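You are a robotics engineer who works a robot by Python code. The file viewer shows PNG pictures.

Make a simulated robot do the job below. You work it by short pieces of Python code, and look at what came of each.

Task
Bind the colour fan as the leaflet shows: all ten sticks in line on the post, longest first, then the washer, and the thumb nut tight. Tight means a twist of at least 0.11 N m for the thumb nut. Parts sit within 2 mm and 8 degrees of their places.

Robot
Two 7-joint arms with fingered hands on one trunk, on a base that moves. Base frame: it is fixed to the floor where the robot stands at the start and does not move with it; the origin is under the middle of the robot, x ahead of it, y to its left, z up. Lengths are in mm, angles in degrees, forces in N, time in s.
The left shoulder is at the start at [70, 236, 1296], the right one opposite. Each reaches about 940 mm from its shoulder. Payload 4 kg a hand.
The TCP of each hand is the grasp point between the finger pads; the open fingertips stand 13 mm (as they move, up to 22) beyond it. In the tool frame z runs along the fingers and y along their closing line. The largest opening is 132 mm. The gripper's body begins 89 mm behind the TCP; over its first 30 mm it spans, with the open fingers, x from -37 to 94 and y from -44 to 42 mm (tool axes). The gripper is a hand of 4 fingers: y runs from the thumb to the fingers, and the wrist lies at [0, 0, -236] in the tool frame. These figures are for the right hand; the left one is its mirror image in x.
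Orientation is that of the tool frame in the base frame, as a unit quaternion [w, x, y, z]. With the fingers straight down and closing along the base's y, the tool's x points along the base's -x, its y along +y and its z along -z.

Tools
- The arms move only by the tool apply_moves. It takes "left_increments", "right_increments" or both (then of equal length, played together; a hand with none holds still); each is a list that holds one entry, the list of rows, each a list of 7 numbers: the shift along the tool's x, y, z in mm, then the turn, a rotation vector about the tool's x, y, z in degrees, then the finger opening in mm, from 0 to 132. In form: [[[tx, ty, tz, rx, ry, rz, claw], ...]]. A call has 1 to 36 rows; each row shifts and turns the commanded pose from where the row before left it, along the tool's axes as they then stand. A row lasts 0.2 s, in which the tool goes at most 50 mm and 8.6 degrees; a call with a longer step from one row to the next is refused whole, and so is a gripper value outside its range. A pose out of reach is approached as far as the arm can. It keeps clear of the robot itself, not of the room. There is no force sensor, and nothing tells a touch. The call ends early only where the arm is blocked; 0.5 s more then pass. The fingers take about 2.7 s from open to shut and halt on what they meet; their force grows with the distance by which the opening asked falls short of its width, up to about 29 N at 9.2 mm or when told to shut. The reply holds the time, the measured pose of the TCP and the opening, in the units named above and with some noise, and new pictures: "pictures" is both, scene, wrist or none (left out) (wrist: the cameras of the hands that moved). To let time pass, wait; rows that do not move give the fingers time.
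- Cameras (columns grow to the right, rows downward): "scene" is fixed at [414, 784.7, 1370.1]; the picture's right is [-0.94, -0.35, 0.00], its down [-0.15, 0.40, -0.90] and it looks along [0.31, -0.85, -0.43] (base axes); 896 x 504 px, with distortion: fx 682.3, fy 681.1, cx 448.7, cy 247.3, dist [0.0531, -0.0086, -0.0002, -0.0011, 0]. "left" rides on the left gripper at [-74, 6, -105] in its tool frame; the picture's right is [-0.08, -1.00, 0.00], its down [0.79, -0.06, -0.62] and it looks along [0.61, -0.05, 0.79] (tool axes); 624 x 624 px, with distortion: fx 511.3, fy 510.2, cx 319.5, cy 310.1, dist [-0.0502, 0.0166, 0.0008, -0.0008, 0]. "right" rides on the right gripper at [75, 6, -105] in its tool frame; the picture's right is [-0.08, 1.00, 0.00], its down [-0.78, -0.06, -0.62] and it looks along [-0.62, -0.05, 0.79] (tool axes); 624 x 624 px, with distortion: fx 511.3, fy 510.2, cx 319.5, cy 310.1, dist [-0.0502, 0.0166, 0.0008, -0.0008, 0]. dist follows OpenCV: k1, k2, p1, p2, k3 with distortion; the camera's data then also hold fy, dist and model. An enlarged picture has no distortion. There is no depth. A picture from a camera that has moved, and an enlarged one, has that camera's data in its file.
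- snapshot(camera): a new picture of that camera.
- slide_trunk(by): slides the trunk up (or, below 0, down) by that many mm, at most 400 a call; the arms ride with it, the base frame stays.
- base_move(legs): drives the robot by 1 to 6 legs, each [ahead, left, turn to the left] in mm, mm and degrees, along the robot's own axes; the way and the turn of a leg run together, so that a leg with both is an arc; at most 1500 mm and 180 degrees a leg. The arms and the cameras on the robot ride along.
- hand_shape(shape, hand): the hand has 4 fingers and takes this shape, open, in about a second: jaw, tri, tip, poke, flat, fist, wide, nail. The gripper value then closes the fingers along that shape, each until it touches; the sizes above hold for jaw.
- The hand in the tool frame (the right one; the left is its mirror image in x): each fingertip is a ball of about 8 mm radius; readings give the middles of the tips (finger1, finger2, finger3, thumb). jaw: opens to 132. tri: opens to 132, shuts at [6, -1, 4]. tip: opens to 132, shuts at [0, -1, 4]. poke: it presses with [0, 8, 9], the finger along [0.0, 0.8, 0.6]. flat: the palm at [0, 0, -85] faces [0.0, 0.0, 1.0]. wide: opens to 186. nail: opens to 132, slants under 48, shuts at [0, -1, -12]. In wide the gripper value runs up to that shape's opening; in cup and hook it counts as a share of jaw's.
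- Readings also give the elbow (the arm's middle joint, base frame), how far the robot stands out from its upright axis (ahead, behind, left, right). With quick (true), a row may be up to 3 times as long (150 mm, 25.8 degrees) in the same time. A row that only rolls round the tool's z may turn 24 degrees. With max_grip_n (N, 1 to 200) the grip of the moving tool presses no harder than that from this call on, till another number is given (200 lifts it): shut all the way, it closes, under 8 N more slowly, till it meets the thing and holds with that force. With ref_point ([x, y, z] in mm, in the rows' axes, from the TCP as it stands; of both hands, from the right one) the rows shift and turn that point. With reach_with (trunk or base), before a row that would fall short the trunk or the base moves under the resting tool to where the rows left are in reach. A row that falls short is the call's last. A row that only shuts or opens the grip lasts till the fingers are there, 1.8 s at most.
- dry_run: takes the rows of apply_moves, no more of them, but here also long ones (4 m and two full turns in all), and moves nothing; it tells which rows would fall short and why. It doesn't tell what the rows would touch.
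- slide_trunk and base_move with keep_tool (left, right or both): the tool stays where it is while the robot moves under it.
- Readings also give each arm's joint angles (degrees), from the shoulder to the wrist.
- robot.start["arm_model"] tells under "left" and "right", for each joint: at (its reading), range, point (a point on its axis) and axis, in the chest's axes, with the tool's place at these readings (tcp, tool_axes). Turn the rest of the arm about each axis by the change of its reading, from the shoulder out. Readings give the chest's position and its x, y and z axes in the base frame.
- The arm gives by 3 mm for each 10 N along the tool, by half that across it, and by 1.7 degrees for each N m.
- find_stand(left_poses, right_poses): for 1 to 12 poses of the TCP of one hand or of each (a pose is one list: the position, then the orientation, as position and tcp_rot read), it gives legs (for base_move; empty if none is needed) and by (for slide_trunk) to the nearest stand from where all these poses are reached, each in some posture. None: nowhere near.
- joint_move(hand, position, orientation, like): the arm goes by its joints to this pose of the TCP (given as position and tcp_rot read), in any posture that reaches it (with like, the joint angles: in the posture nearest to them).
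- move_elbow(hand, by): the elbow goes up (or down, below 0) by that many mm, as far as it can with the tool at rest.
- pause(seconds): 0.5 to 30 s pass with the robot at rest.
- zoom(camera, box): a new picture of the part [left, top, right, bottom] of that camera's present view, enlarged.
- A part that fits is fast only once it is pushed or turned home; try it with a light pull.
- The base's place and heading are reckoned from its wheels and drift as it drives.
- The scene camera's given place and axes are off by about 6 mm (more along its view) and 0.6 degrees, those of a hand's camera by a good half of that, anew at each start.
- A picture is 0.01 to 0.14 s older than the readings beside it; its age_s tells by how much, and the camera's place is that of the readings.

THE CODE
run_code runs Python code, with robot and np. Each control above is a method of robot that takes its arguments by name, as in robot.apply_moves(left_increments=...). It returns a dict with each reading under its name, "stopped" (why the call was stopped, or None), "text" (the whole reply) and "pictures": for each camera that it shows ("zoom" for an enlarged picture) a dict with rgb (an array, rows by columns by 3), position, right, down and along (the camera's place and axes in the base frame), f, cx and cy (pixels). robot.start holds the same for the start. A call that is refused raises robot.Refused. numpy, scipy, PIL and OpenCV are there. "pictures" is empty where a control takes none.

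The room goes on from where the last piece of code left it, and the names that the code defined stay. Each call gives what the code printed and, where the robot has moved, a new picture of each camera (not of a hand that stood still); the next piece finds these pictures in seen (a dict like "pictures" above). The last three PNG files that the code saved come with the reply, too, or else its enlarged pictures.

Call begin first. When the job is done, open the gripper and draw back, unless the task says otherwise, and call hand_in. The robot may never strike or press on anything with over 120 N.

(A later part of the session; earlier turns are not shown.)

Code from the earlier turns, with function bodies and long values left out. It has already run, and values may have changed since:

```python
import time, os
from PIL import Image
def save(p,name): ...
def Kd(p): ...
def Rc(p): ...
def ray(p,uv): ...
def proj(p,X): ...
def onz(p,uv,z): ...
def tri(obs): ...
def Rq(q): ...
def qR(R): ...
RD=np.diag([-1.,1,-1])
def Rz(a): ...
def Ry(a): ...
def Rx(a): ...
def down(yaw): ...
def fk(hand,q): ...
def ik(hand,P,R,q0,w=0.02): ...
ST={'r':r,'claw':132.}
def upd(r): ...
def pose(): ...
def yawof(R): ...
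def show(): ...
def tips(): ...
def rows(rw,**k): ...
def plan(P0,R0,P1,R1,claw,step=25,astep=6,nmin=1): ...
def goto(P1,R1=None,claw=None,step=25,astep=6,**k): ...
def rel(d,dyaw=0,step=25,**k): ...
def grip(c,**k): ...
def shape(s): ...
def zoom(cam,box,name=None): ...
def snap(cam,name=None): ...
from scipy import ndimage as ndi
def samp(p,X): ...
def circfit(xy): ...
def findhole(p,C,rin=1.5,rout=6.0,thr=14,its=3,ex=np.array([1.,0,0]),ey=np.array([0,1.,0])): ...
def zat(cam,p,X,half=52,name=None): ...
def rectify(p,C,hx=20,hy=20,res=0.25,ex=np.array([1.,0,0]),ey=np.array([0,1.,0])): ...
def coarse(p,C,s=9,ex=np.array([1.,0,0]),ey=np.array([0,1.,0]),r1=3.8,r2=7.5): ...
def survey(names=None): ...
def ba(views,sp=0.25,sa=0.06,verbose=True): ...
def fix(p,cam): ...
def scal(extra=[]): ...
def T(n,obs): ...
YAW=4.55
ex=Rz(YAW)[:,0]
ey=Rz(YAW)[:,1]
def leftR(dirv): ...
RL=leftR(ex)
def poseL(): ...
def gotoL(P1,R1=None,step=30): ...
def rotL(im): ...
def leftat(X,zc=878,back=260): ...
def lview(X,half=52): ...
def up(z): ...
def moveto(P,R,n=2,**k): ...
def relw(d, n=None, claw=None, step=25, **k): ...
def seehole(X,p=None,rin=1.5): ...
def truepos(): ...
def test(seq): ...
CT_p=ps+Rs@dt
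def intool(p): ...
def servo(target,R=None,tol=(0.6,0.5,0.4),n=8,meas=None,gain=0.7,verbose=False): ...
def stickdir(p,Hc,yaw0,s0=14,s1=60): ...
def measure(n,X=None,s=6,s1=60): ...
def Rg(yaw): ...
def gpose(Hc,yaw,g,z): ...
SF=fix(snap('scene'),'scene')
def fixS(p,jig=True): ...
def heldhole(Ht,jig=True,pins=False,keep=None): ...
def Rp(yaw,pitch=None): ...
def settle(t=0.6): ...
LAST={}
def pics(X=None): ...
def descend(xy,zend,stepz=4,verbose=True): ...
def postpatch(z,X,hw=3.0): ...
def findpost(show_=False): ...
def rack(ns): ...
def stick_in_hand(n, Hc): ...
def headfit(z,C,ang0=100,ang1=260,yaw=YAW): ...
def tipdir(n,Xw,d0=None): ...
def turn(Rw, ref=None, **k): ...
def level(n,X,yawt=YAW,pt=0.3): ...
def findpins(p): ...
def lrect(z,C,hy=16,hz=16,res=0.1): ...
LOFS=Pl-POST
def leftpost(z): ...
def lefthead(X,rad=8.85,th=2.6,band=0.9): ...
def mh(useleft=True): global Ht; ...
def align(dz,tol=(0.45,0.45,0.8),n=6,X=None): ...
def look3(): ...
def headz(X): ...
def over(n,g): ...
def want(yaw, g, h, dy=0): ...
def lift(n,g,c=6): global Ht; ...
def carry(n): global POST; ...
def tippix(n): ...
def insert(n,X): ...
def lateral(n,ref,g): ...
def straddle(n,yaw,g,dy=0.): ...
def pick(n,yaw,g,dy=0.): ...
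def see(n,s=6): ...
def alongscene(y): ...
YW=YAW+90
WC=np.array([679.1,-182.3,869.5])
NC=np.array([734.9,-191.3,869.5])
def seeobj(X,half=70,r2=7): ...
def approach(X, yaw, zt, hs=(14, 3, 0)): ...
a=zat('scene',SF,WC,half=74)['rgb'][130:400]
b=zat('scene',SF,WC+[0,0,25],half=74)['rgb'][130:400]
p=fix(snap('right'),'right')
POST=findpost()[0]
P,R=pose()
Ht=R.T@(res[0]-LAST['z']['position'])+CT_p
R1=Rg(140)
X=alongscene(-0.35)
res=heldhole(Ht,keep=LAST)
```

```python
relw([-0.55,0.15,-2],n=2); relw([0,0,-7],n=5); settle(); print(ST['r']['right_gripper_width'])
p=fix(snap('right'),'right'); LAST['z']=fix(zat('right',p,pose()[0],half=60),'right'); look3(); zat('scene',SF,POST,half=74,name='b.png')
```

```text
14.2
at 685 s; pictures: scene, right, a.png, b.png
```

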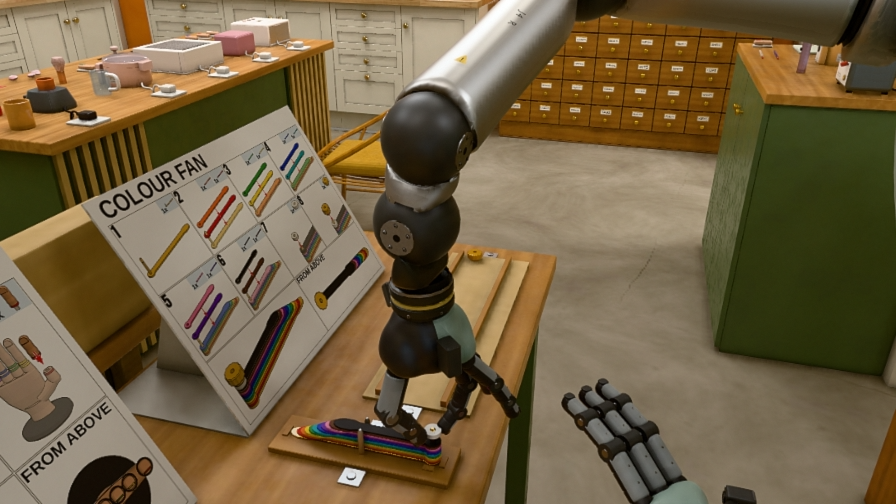

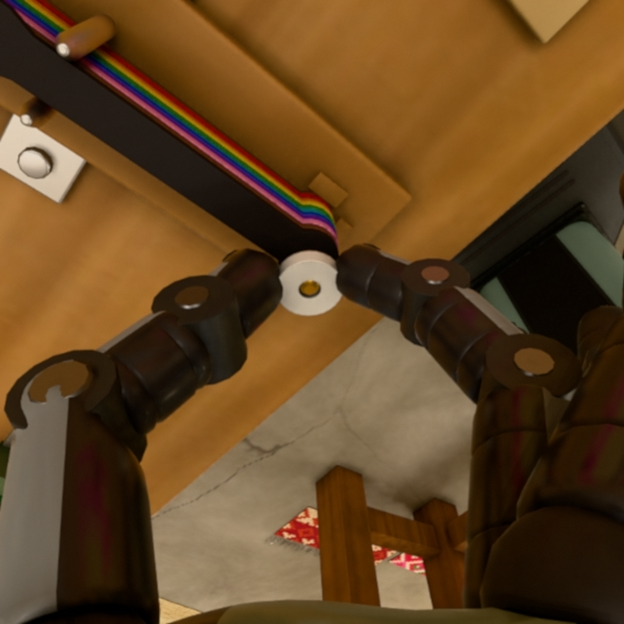

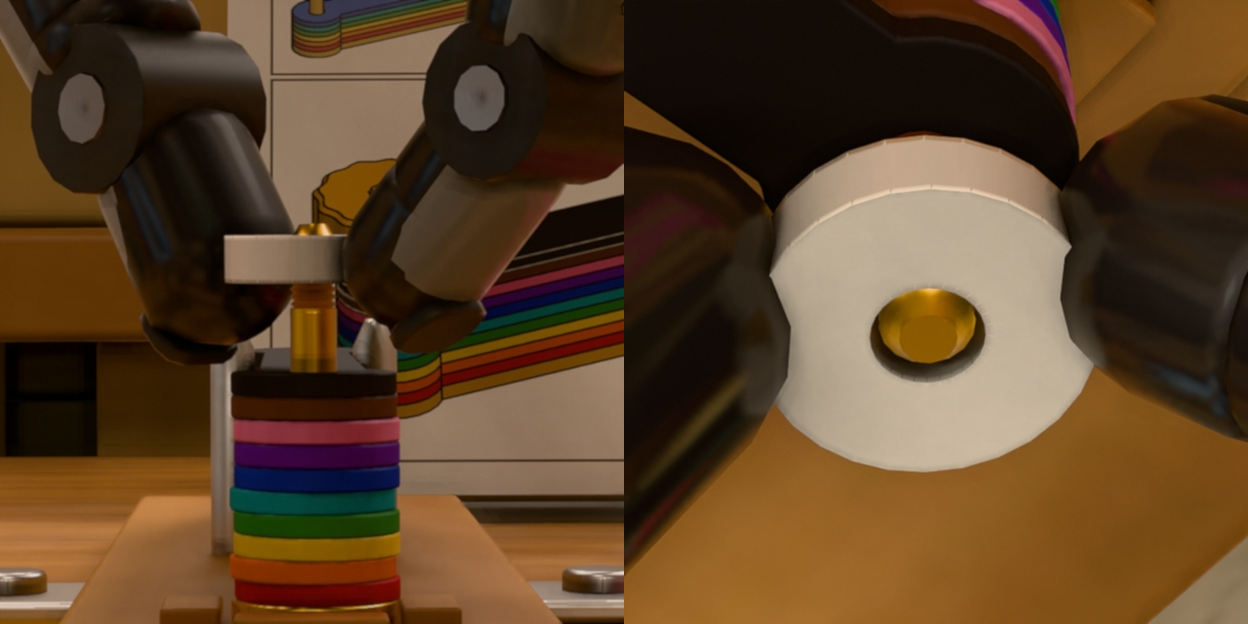

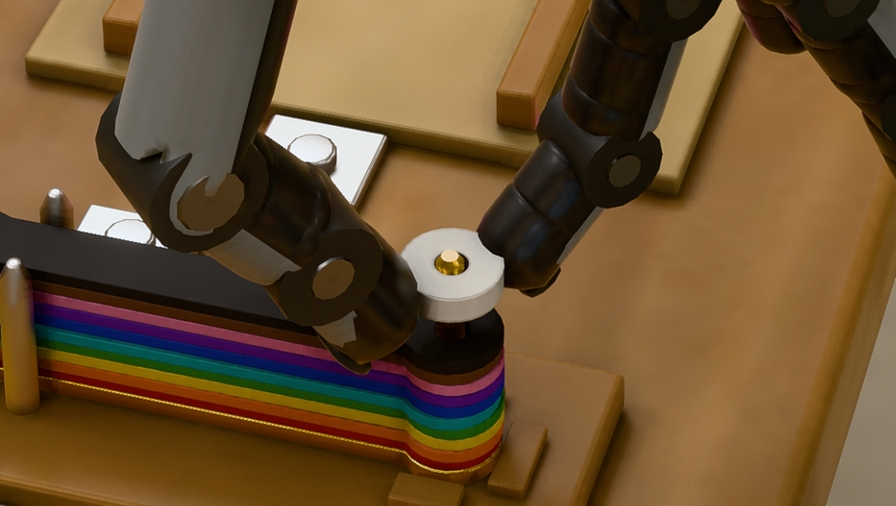

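```python
relw([0,0,-1.5],n=2); grip(27); grip(27); a=up(lview(POST+LOFS-[0,0,10],half=52))
relw([0,0,20],step=7); relw([0,0,50],step=20); goto([660,180,990],Rg(YW))
b=up(lview(POST+LOFS-[0,0,10],half=52)); Image.fromarray(np.hstack([a,b])).save('a.png')
print(findpost()); save(LAST['postz'],'b.png')
```

```text
(array([624.73, 281.79, 902.23]), 0.7745262384414673)
at 693 s; pictures: scene, right, a.png, b.png
```

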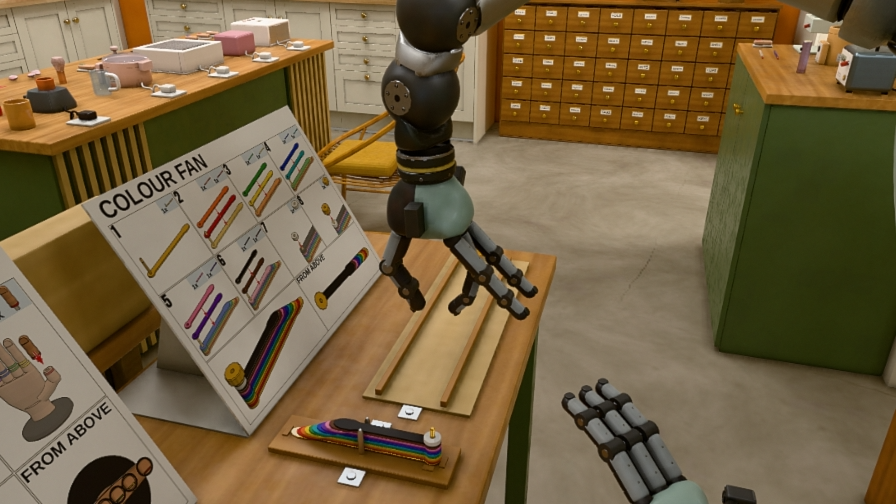

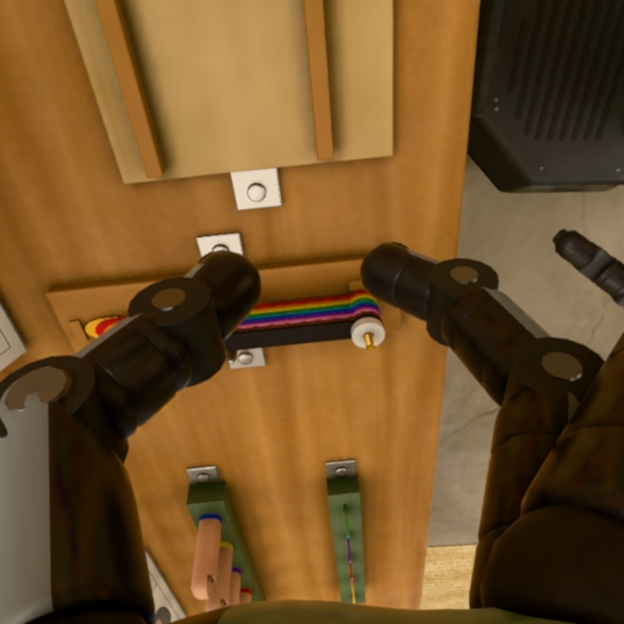

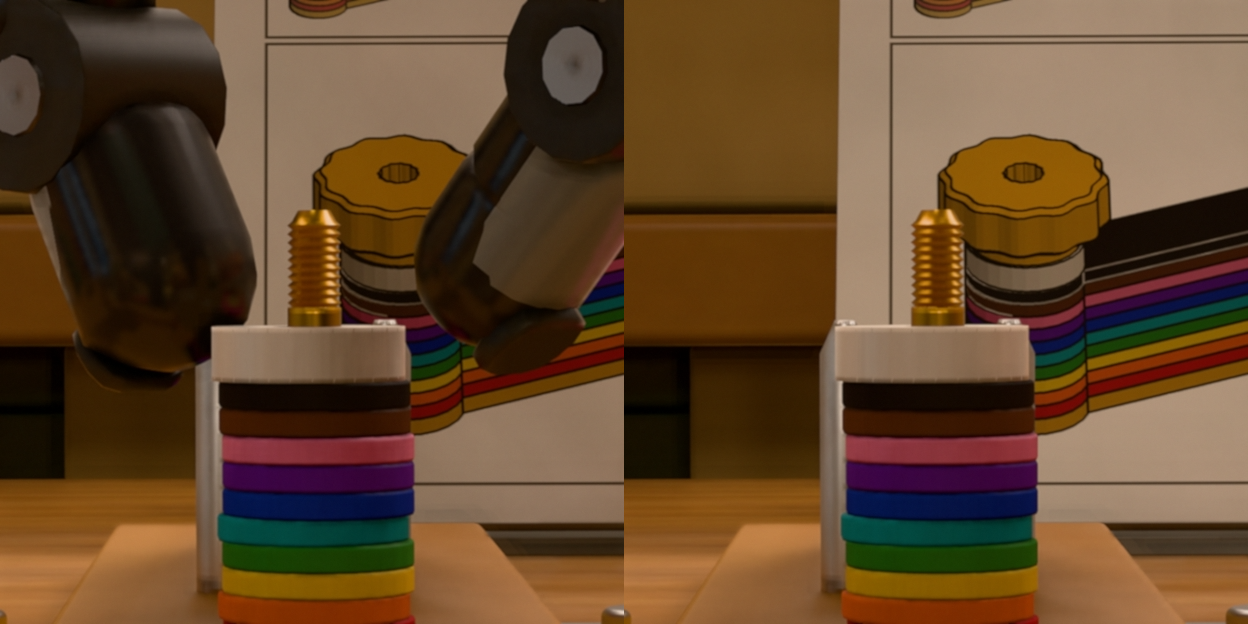

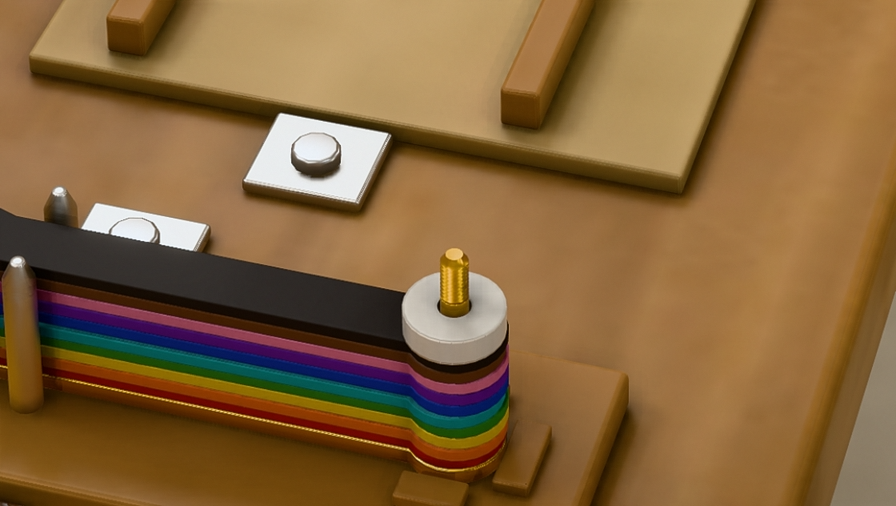

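```python
P0,R0_=poseL(); gotoL(P0-ex*25,RL)
RN=2.4
def Rn(yaw): return Rz(yaw)@Rx(RN)@RD
goto([725,-150,960],Rn(YAW),claw=36,step=35); goto([735,-191,905],Rn(YAW),step=15); settle(); grip(36)
p=fix(snap('right'),'right'); z=fix(zat('right',p,NC,half=90),'right'); save(z,'a.png')
C,sc=coarse(z,NC,s=5,r2=8); print(sc,findhole(z,C)); show(); print(tips().tolist())
for nm,uv in [('none',None)]: pass
I,xs,ys=rectify(p,[NC[0],NC[1],855],40,45,0.2,ex,ey); Image.fromarray(I.astype('uint8')).save('b.png')
```

```text
1.2930965 None
t 700.5 P [ 734.2 -192.4  906.4] yaw 4.47 z [ 0.    0.04 -1.  ] w 37.3 q [97.2, 46.4, -122.7, 62.4, -66.6, 19.2, 13.7]
[[23.5, 100.8, -10.4], [-0.2, 25.7, 5.1], [-22.9, 103.1, -11.8], [-0.1, -28.0, 3.3]]
at 701 s; pictures: scene, right, left, a.png, b.png
```

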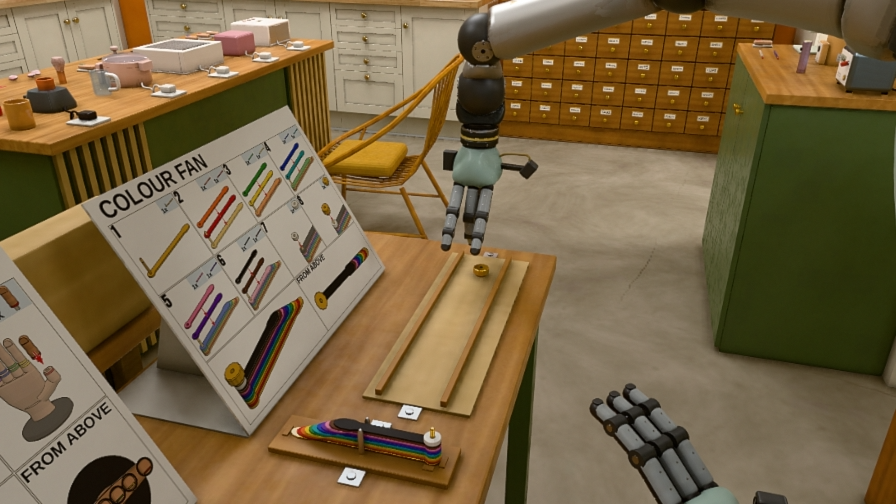

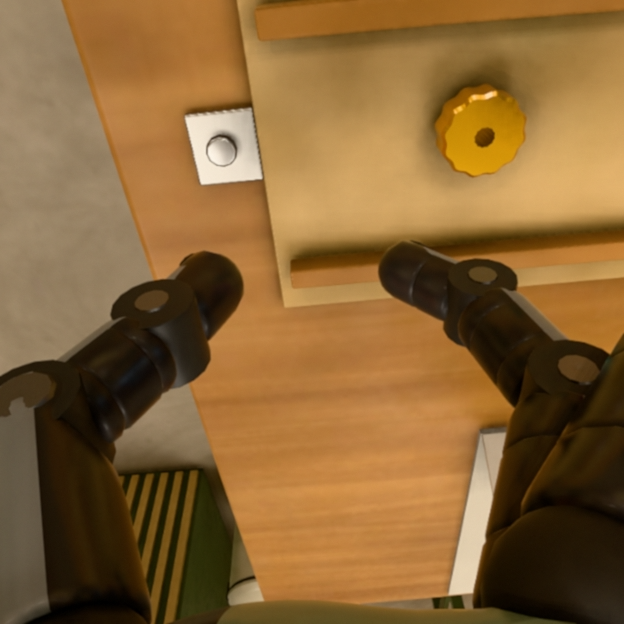

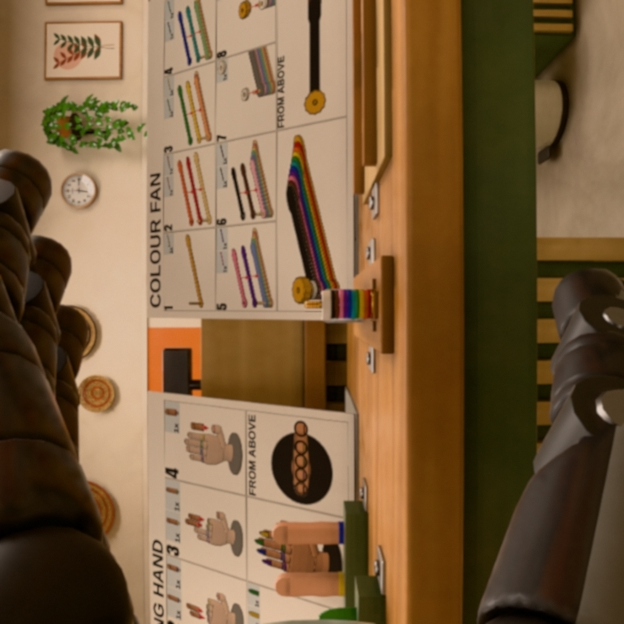

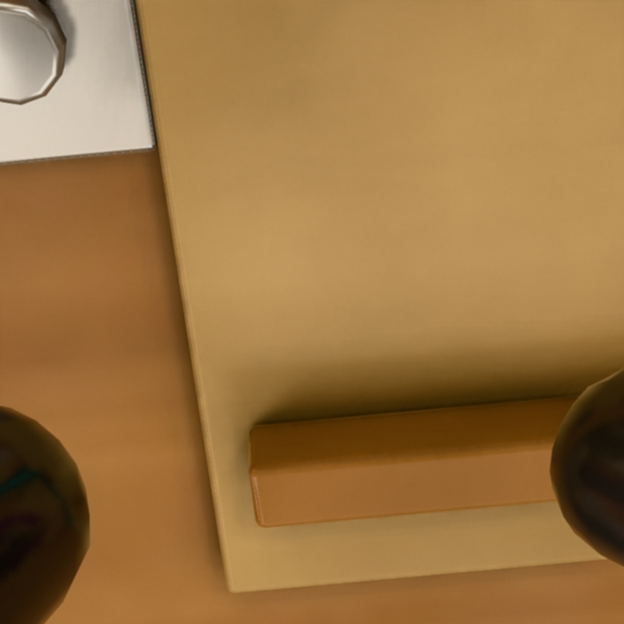

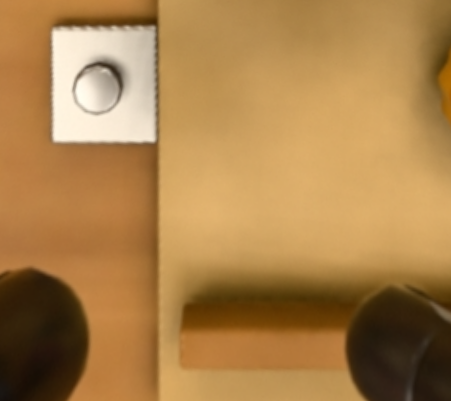

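```python
p=fix(snap('right'),'right'); X0=onz(p,(485,137),869.5); print(X0,X0-NC)
z=fix(zat('right',p,X0,half=60),'right'); s=fix(zat('scene',SF,X0,half=74),'scene'); save(z,'a.png'); save(s,'b.png')
C,sc=coarse(z,X0,s=5,r2=8); f=findhole(z,C); print(sc,f)
upd(robot.pause(seconds=2))
p=fix(snap('right'),'right'); z2=fix(zat('right',p,X0,half=60),'right'); print(findhole(z2,f[0])); show()
print(sorted(os.listdir('.'))[-12:])
```

```text
[ 706.23 -139.18  869.5 ] [-28.67  52.12   0.  ]
4.642372 (array([ 706.38, -139.28,  869.5 ]), np.float64(2.9854890738797764), np.float64(0.060010534005073835))
(array([ 706.38, -139.26,  869.5 ]), np.float64(2.9879138860530245), np.float64(0.06172468488826777))
t 702.5 P [ 734.3 -192.4  906.4] yaw 4.47 z [ 0.    0.04 -1.  ] w 37.3 q [97.2, 46.4, -122.7, 62.4, -66.6, 19.2, 13.7]
['.new', '.shown', 'a.png', 'b.png', 'c.png', 'now.json', 'pics', 'printed.txt', 's.png', 'z1.png', 'z2.png', 'z3.png']
at 703 s; pictures: scene, a.png, b.png
```

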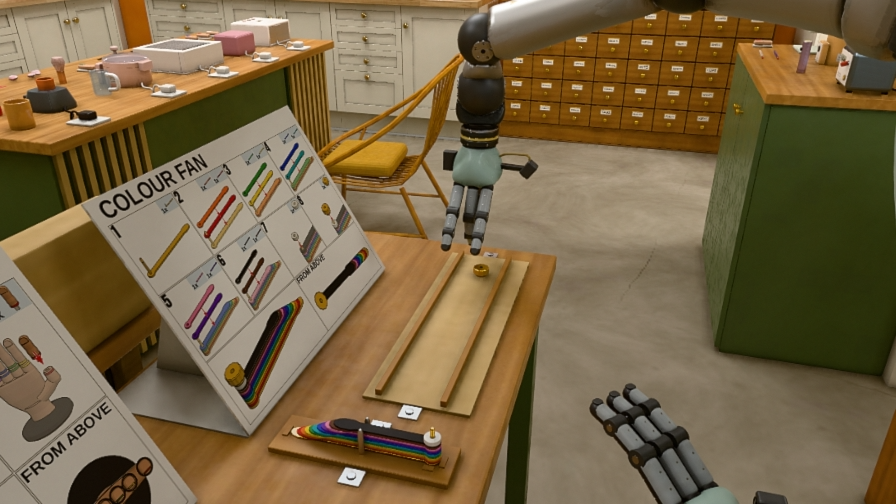

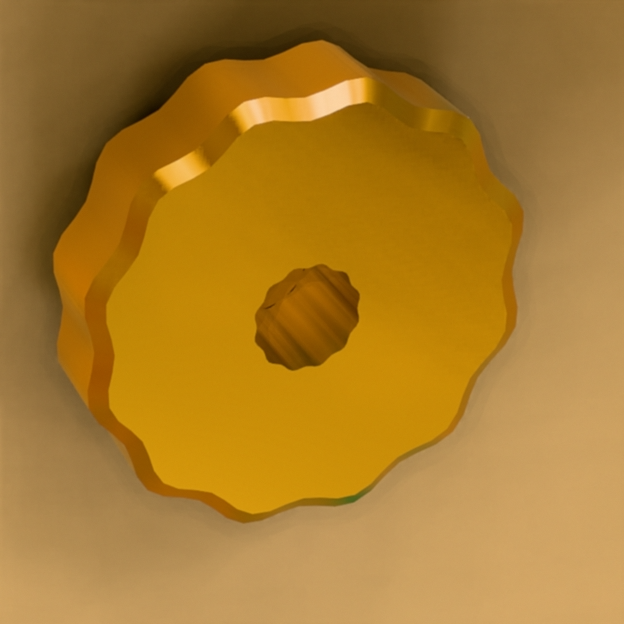

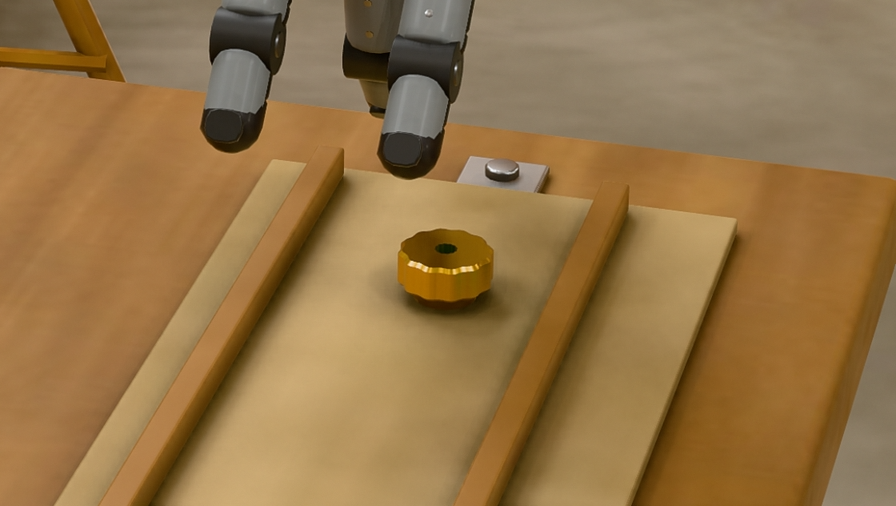

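```python
NC=f[0].copy()
goto([NC[0],NC[1],903],down(YAW),step=15); settle()
def seeobj(X,half=70,r2=8):
    p=fix(snap('right'),'right'); z=fix(zat('right',p,X,half=half),'right'); C,sc=coarse(z,X,s=5,r2=r2); f=findhole(z,C)
    if f is None or not 2.7<f[1]<3.3: save(z,'a.png'); raise RuntimeError('nut not found %s %s'%(sc,f))
    P,R=pose(); v=f[0]-z['position']; dT=(z['position']-R@CT_p)[2]-P[2]; k=1+0.45*dT/v[2]; LAST['p']=p; LAST['z']=z; LAST['f']=f
    return v*k+R@CT_p
e=approach(NC,YAW,1.0,hs=(18,13,3,-0.8)); show(); print(tips().tolist())
zat('scene',SF,NC,half=74,name='b.png'); zat('right',LAST['p'],NC,half=90,name='a.png')
```

```text
e [  0.97  -0.37 -13.74]
  e [-0.04 -0.27 -5.88]
Traceback (most recent call last):
  File "code80", line 8, in <module>
    e=approach(NC,YAW,1.0,hs=(18,13,3,-0.8)); show(); print(tips().tolist())
  File "code72", line 9, in approach
    w=seeobj(X); e=w-(Rz(yaw)[:,1]*(-0.35)+ez*(-zt-h)); print('  e',e)
  File "code80", line 5, in seeobj
    if f is None or not 2.7<f[1]<3.3: save(z,'a.png'); raise RuntimeError('nut not found %s %s'%(sc,f))
                                                       ^^^^^^^^^^^^^^^^^^^^^^^^^^^^^^^^^^^^^^^^^^^^^^^^
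RuntimeError: nut not found 6.0385375 None
at 708 s; pictures: scene, right, a.png
```

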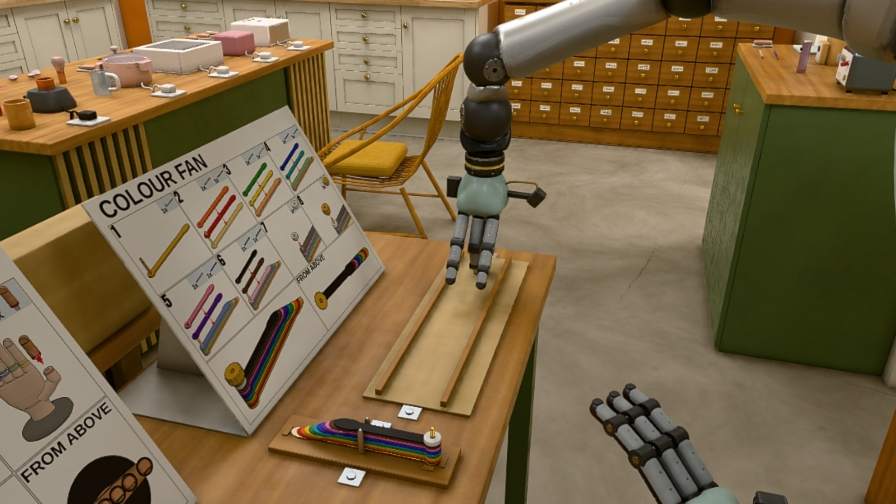

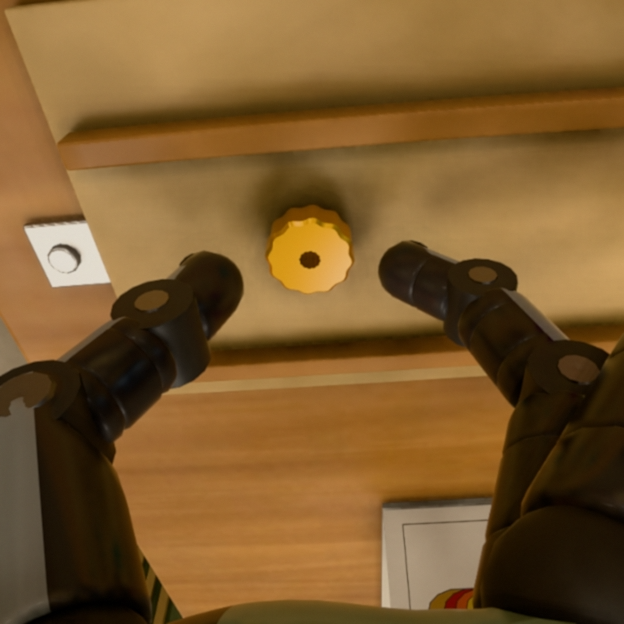

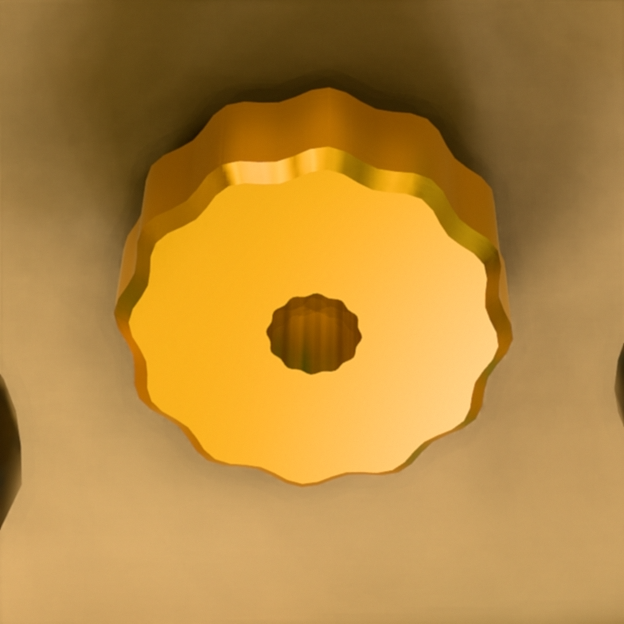

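```python
def findhole2(p,C,rin=1.8,rout=4.8,its=4):
    C=np.array(C,float); th=np.linspace(0,2*np.pi,72,endpoint=False); rr=np.arange(rout,rin,-0.04)
    for it in range(its):
        D=np.cos(th)[:,None]*np.array([1.,0,0])+np.sin(th)[:,None]*np.array([0,1.,0])
        I=ndi.gaussian_filter1d(samp(p,C+D[:,None,:]*rr[None,:,None]),1.5,axis=1)
        g=np.linalg.norm(np.gradient(I,axis=1),axis=2); k=np.argmax(g,1)
        c,r,e=circfit(np.c_[rr[k]*np.cos(th),rr[k]*np.sin(th)]); C=C+[c[0],c[1],0]
    return C,r,e
def seeobj(X,half=70,r2=7):
    p=fix(snap('right'),'right'); z=fix(zat('right',p,X,half=half),'right'); C,sc=coarse(z,X,s=4,r2=r2); f=findhole2(z,C)
    if not 2.7<f[1]<3.3 or f[2]>0.25: save(z,'a.png'); raise RuntimeError('nut not found %s %s'%(sc,f))
    P,R=pose(); v=f[0]-z['position']; dT=(z['position']-R@CT_p)[2]-P[2]; k=1+0.45*dT/v[2]; LAST['p']=p; LAST['z']=z; LAST['f']=f
    return v*k+R@CT_p
P,R=pose(); turn(down(12)@R.T); settle(0.5)
e=approach(NC,12,1.0,hs=(8,3,-0.8)); show(); print(tips().tolist())
zat('scene',SF,NC,half=74,name='b.png'); zat('right',LAST['p'],NC,half=90,name='a.png')
```

```text
e [-0.41 -0.64 -4.66]
  e [-0.03  0.29 -4.88]
  e [ 0.33 -0.73 -3.75]
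  final [-0.81  0.33  1.52]
t 712.9 P [ 708.1 -138.9  867.9] yaw 12.29 z [-0. -0. -1.] w 37.5 q [96.5, 46.8, -124.2, 76.2, -62.5, 11.0, 18.6]
[[23.5, 100.8, -10.4], [-0.2, 25.7, 5.1], [-22.9, 103.1, -11.8], [-0.1, -28.0, 3.3]]
at 713 s; pictures: scene, right, b.png, a.png
```

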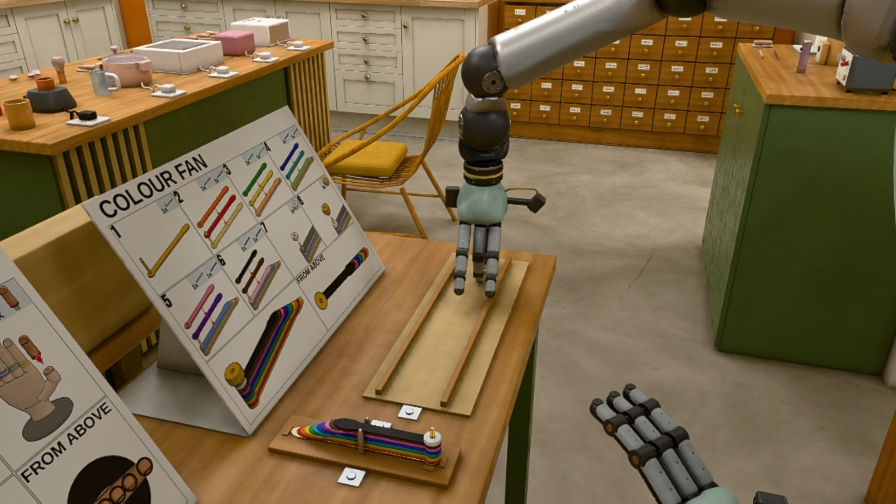

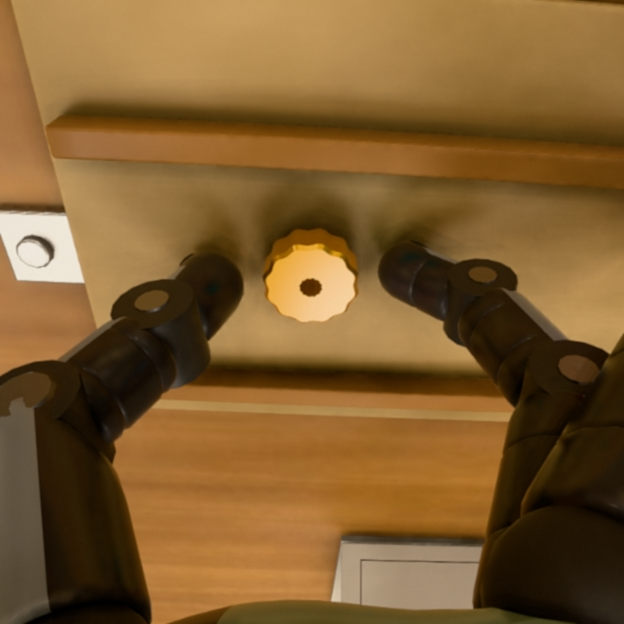

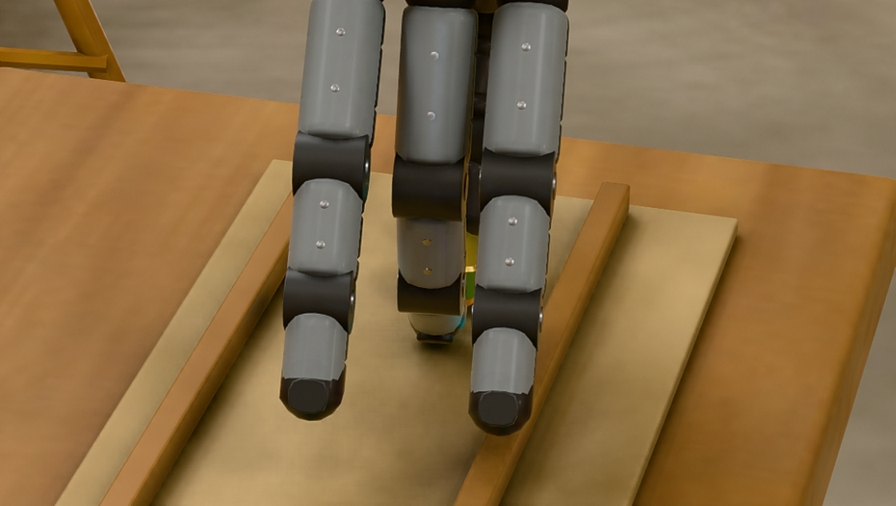

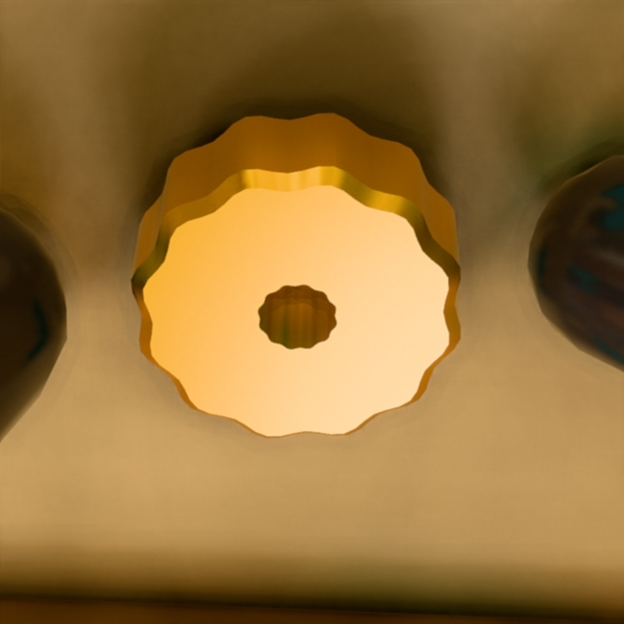

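```python
grip(19); grip(19); print(ST['r']['right_gripper_width'],tips().tolist())
p=fix(snap('right'),'right'); a=zat('right',p,pose()[0],half=80)['rgb']
relw([0,0,8],step=2); relw([0,0,22],step=5); settle(); print(ST['r']['right_gripper_width'],tips().tolist())
p=fix(snap('right'),'right'); b=zat('right',p,pose()[0],half=80)['rgb']; Image.fromarray(np.hstack([a,b])).save('a.png'); show()
```

```text
21.1 [[22.9, 90.3, -1.6], [0.6, 17.1, 5.0], [-23.1, 90.0, -1.5], [-0.1, -18.9, 3.0]]
21.2 [[23.3, 79.0, 3.0], [-0.1, 17.8, 5.0], [-22.9, 79.0, 3.2], [0.8, -19.7, 3.1]]
t 718.0 P [ 707.  -140.3  899.1] yaw 12.29 z [-0. -0. -1.] w 21.2 q [99.8, 48.1, -123.3, 78.3, -66.0, 11.5, 18.6]
at 718 s; pictures: scene, right, a.png
```

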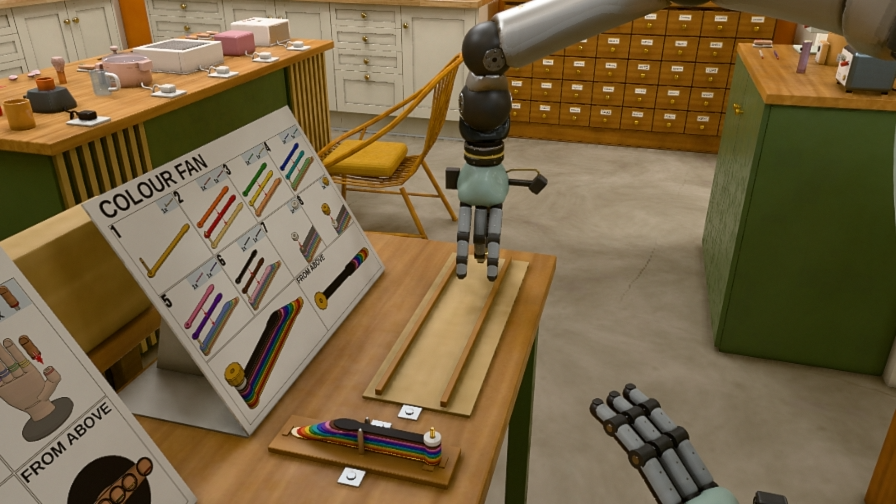

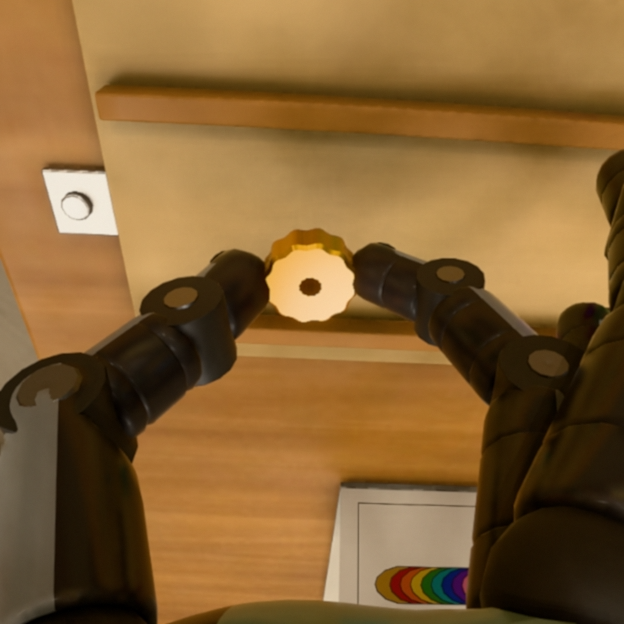

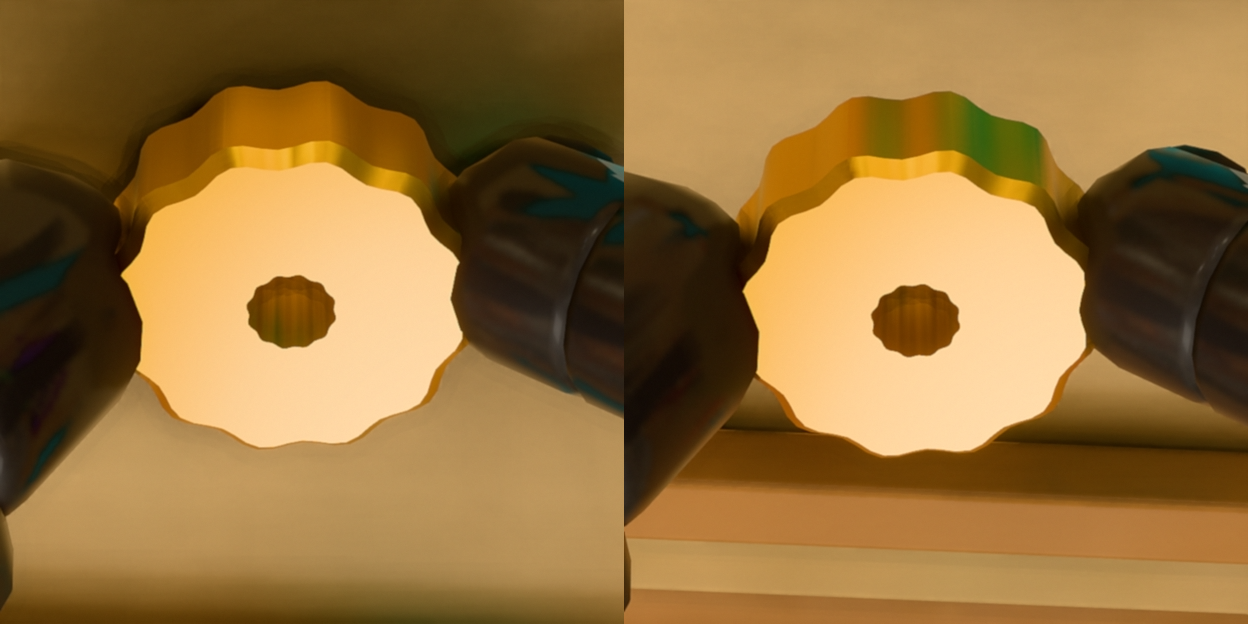

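```python
POST=findpost()[0]; print(POST)
relw([0,0,55],step=12); Ht=np.array([-0.3,-0.5,0.5]); R1=down(140)
goto(POST+[0,0,55]-R1@Ht,R1,step=20,astep=4); goto(POST+[0,0,25]-R1@Ht,R1,step=8); settle(); show()
def nutobs():
    P,R=pose(); X=P+R@Ht
    p=fix(snap('right'),'right'); z=fix(zat('right',p,X,half=70),'right'); f=findhole2(z,coarse(z,X,s=4,r2=7)[0])
    s=fixS(zat('scene',SF,X,half=74)); f2=findhole2(s,coarse(s,f[0],s=3.5,r2=7)[0]); LAST.update(z=z,s=s,p=p,f=f,f2=f2)
    Xw,e=tri([(z,proj(z,f[0])),(s,proj(s,f2[0]))]); print('nut',Xw-POST,e[0].round(2),'r',round(f[1],2),round(f2[1],2),'Ht',R.T@(Xw-z['position'])+CT_p,'w',ST['r']['right_gripper_width'])
    return Xw
def look3(dz=-10,half=60): Image.fromarray(np.hstack([up(lview(POST+LOFS+[0,0,dz],half=half)),LAST['z']['rgb']])).save('a.png')
Xw=nutobs(); look3(5,52); save(LAST['s'],'b.png')
```

```text
[624.73 281.79 902.23]
t 728.8 P [624.4 280.4 927.2] yaw 139.76 z [ 0. -0. -1.] w 20.6 q [104.7, 3.8, -119.5, 94.1, -60.7, 12.4, -49.9]
nut [-2.07 -2.02 25.29] 0.38 r 3.01 2.95 Ht [ 0.2  -0.56 -0.31] w 20.6
at 729 s; pictures: scene, right, a.png, b.png
```

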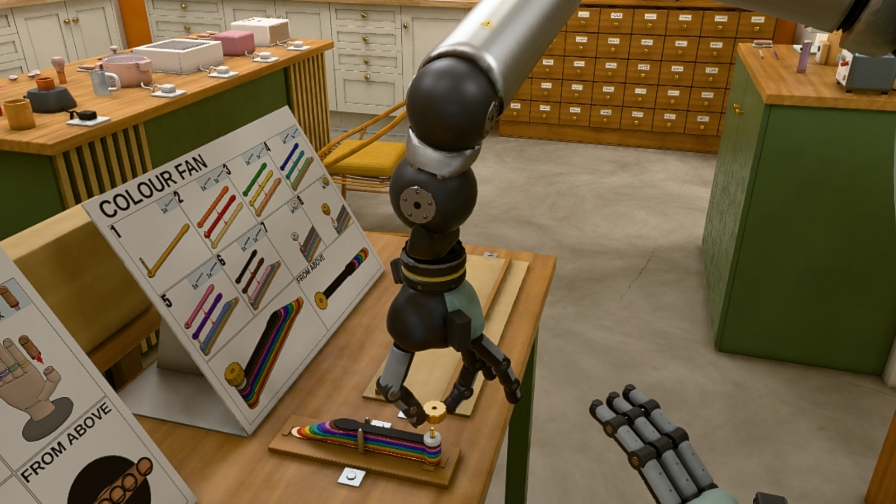

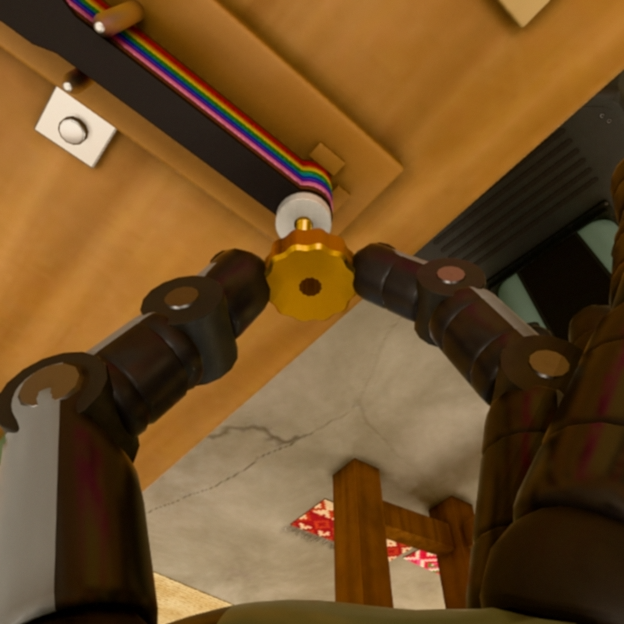

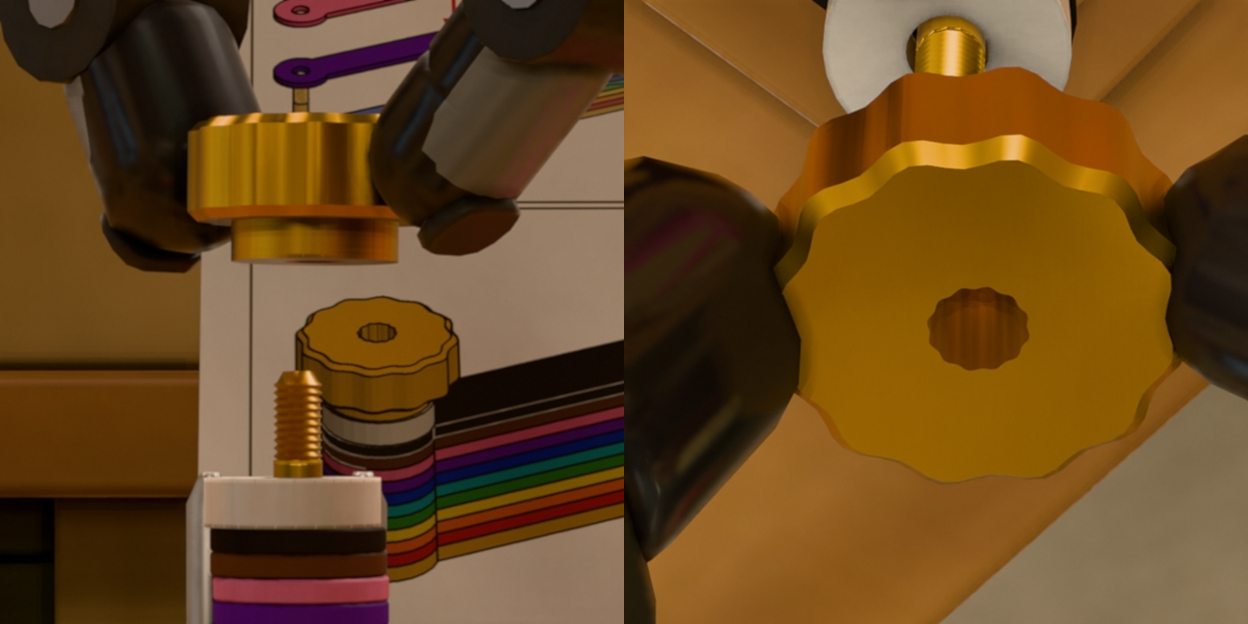

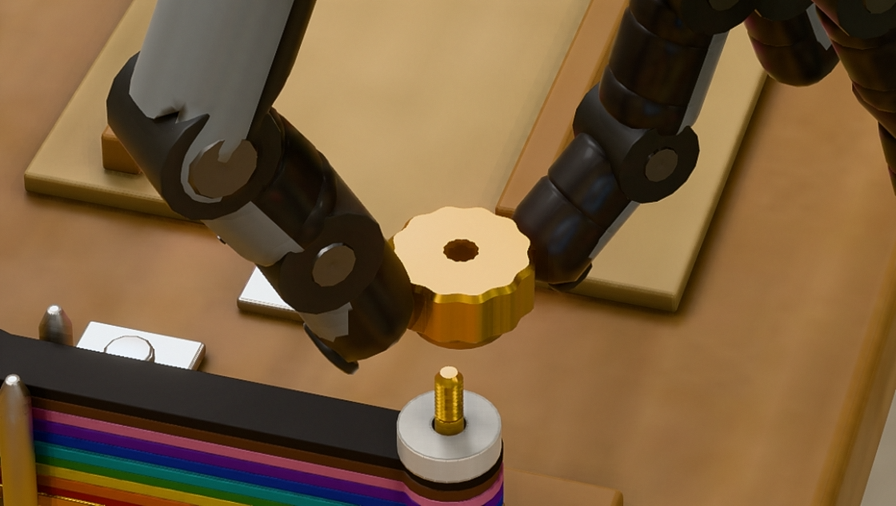

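```python
X=alongscene(-1.64); print(X-POST)
relw(POST+[0,0,20]-X,n=3); settle()
def roll(a,dz=0.,step=12,**k):
    # a>0: clockwise seen from above (about the tool's z); dz>0: down
    n=int(np.ceil(abs(a)/step)); return rows([[0,0,dz/n,0,0,a/n,ST['claw']]]*n,**k)
ims=[]
for a in [0,-100,90,90,90,-170]:
    if a: roll(a); settle()
    show(); im=up(lview(POST+LOFS+[0,0,5],half=52)); ims.append(im[130:480,150:460])
    if a==0: Xw=nutobs()
Image.fromarray(np.hstack(ims)).save('a.png'); Xw=nutobs()
```

```text
[-1.76 -1.79 25.27]
t 730.5 P [624.3 282.9 921.8] yaw 139.76 z [ 0. -0. -1.] w 20.6 q [104.0, 3.3, -119.8, 93.3, -60.4, 12.1, -50.2]
nut [-0.22 -0.94 19.07] 0.09 r 3.0 2.94 Ht [-0.08 -0.03  0.11] w 20.6
t 733.4 P [624.6 282.4 922.4] yaw -120.00 z [ 0.  0. -1.] w 20.0 q [113.4, -3.0, -133.3, 95.9, -43.7, 18.8, -142.2]
t 736.1 P [625.  282.3 922.2] yaw 150.09 z [-0.    0.01 -1.  ] w 20.7 q [102.7, 3.9, -118.3, 92.6, -61.8, 11.6, -61.8]
t 738.8 P [625.1 281.9 922.5] yaw 60.10 z [ 0.  0. -1.] w 20.8 q [96.7, 6.3, -110.0, 91.1, -70.6, 6.2, 24.6]
t 741.4 P [623.8 281.7 921.3] yaw -29.80 z [ 0.  0. -1.] w 20.8 q [97.5, 6.2, -111.0, 91.4, -69.4, 6.8, 114.9]
t 745.5 P [625.8 281.8 921.1] yaw 139.87 z [-0. -0. -1.] w 20.8 q [110.6, -0.9, -129.3, 94.8, -49.2, 17.5, -45.0]
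nut [-0.01 -0.92 18.9 ] 0.2 r 3.0 2.93 Ht [ 0.6  -0.32 -0.09] w 20.8
at 745 s; pictures: scene, right, a.png
```

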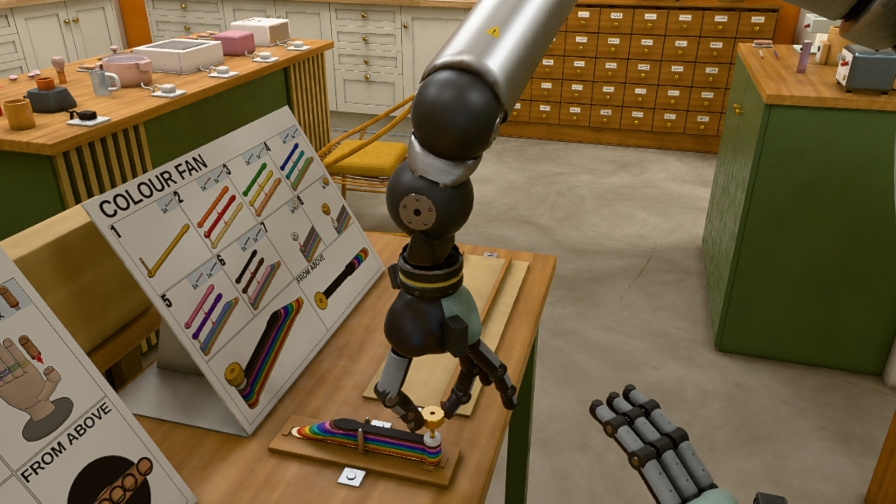

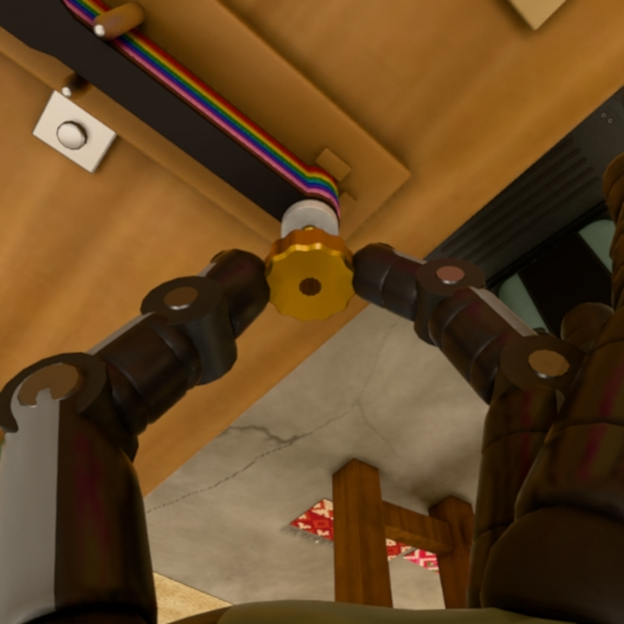

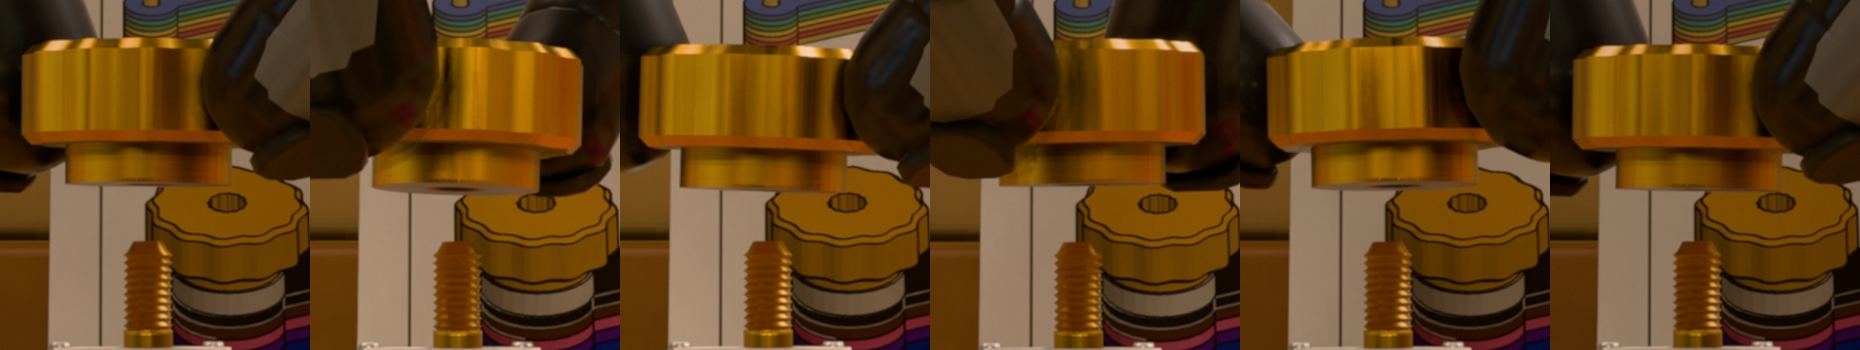

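```python
X=alongscene(-0.1); print(X-POST)
relw(POST+[-0.35,0,15.7]-X,n=3); settle(); Xw=nutobs(); print(alongscene(0)-POST)
def side(): return up(lview(POST+LOFS+[0,0,-2],half=52))[110:560,130:490]
ims=[side()]
for i in range(3):
    relw([0,0,-2],n=3); settle(0.5); ims.append(side()); Xw=nutobs()
Image.fromarray(np.hstack(ims)).save('a.png')
```

```text
[-0.13 -0.11 19.49]
nut [-0.68  0.2  15.78] 0.56 r 3.01 2.93 Ht [ 0.85 -0.69 -0.38] w 20.8
[-0.01 -0.   15.27]
nut [-0.41  0.1  13.38] 0.06 r 3.0 2.92 Ht [ 0.13 -0.09  0.13] w 20.8
nut [-0.16  1.23 11.44] 0.05 r 3.04 2.96 Ht [ 0.44 -0.4  -0.41] w 20.8
nut [-0.61 -0.02  8.9 ] 0.13 r 3.0 2.92 Ht [ 0.6  -0.32 -0.2 ] w 20.8
at 751 s; pictures: scene, right, a.png
```

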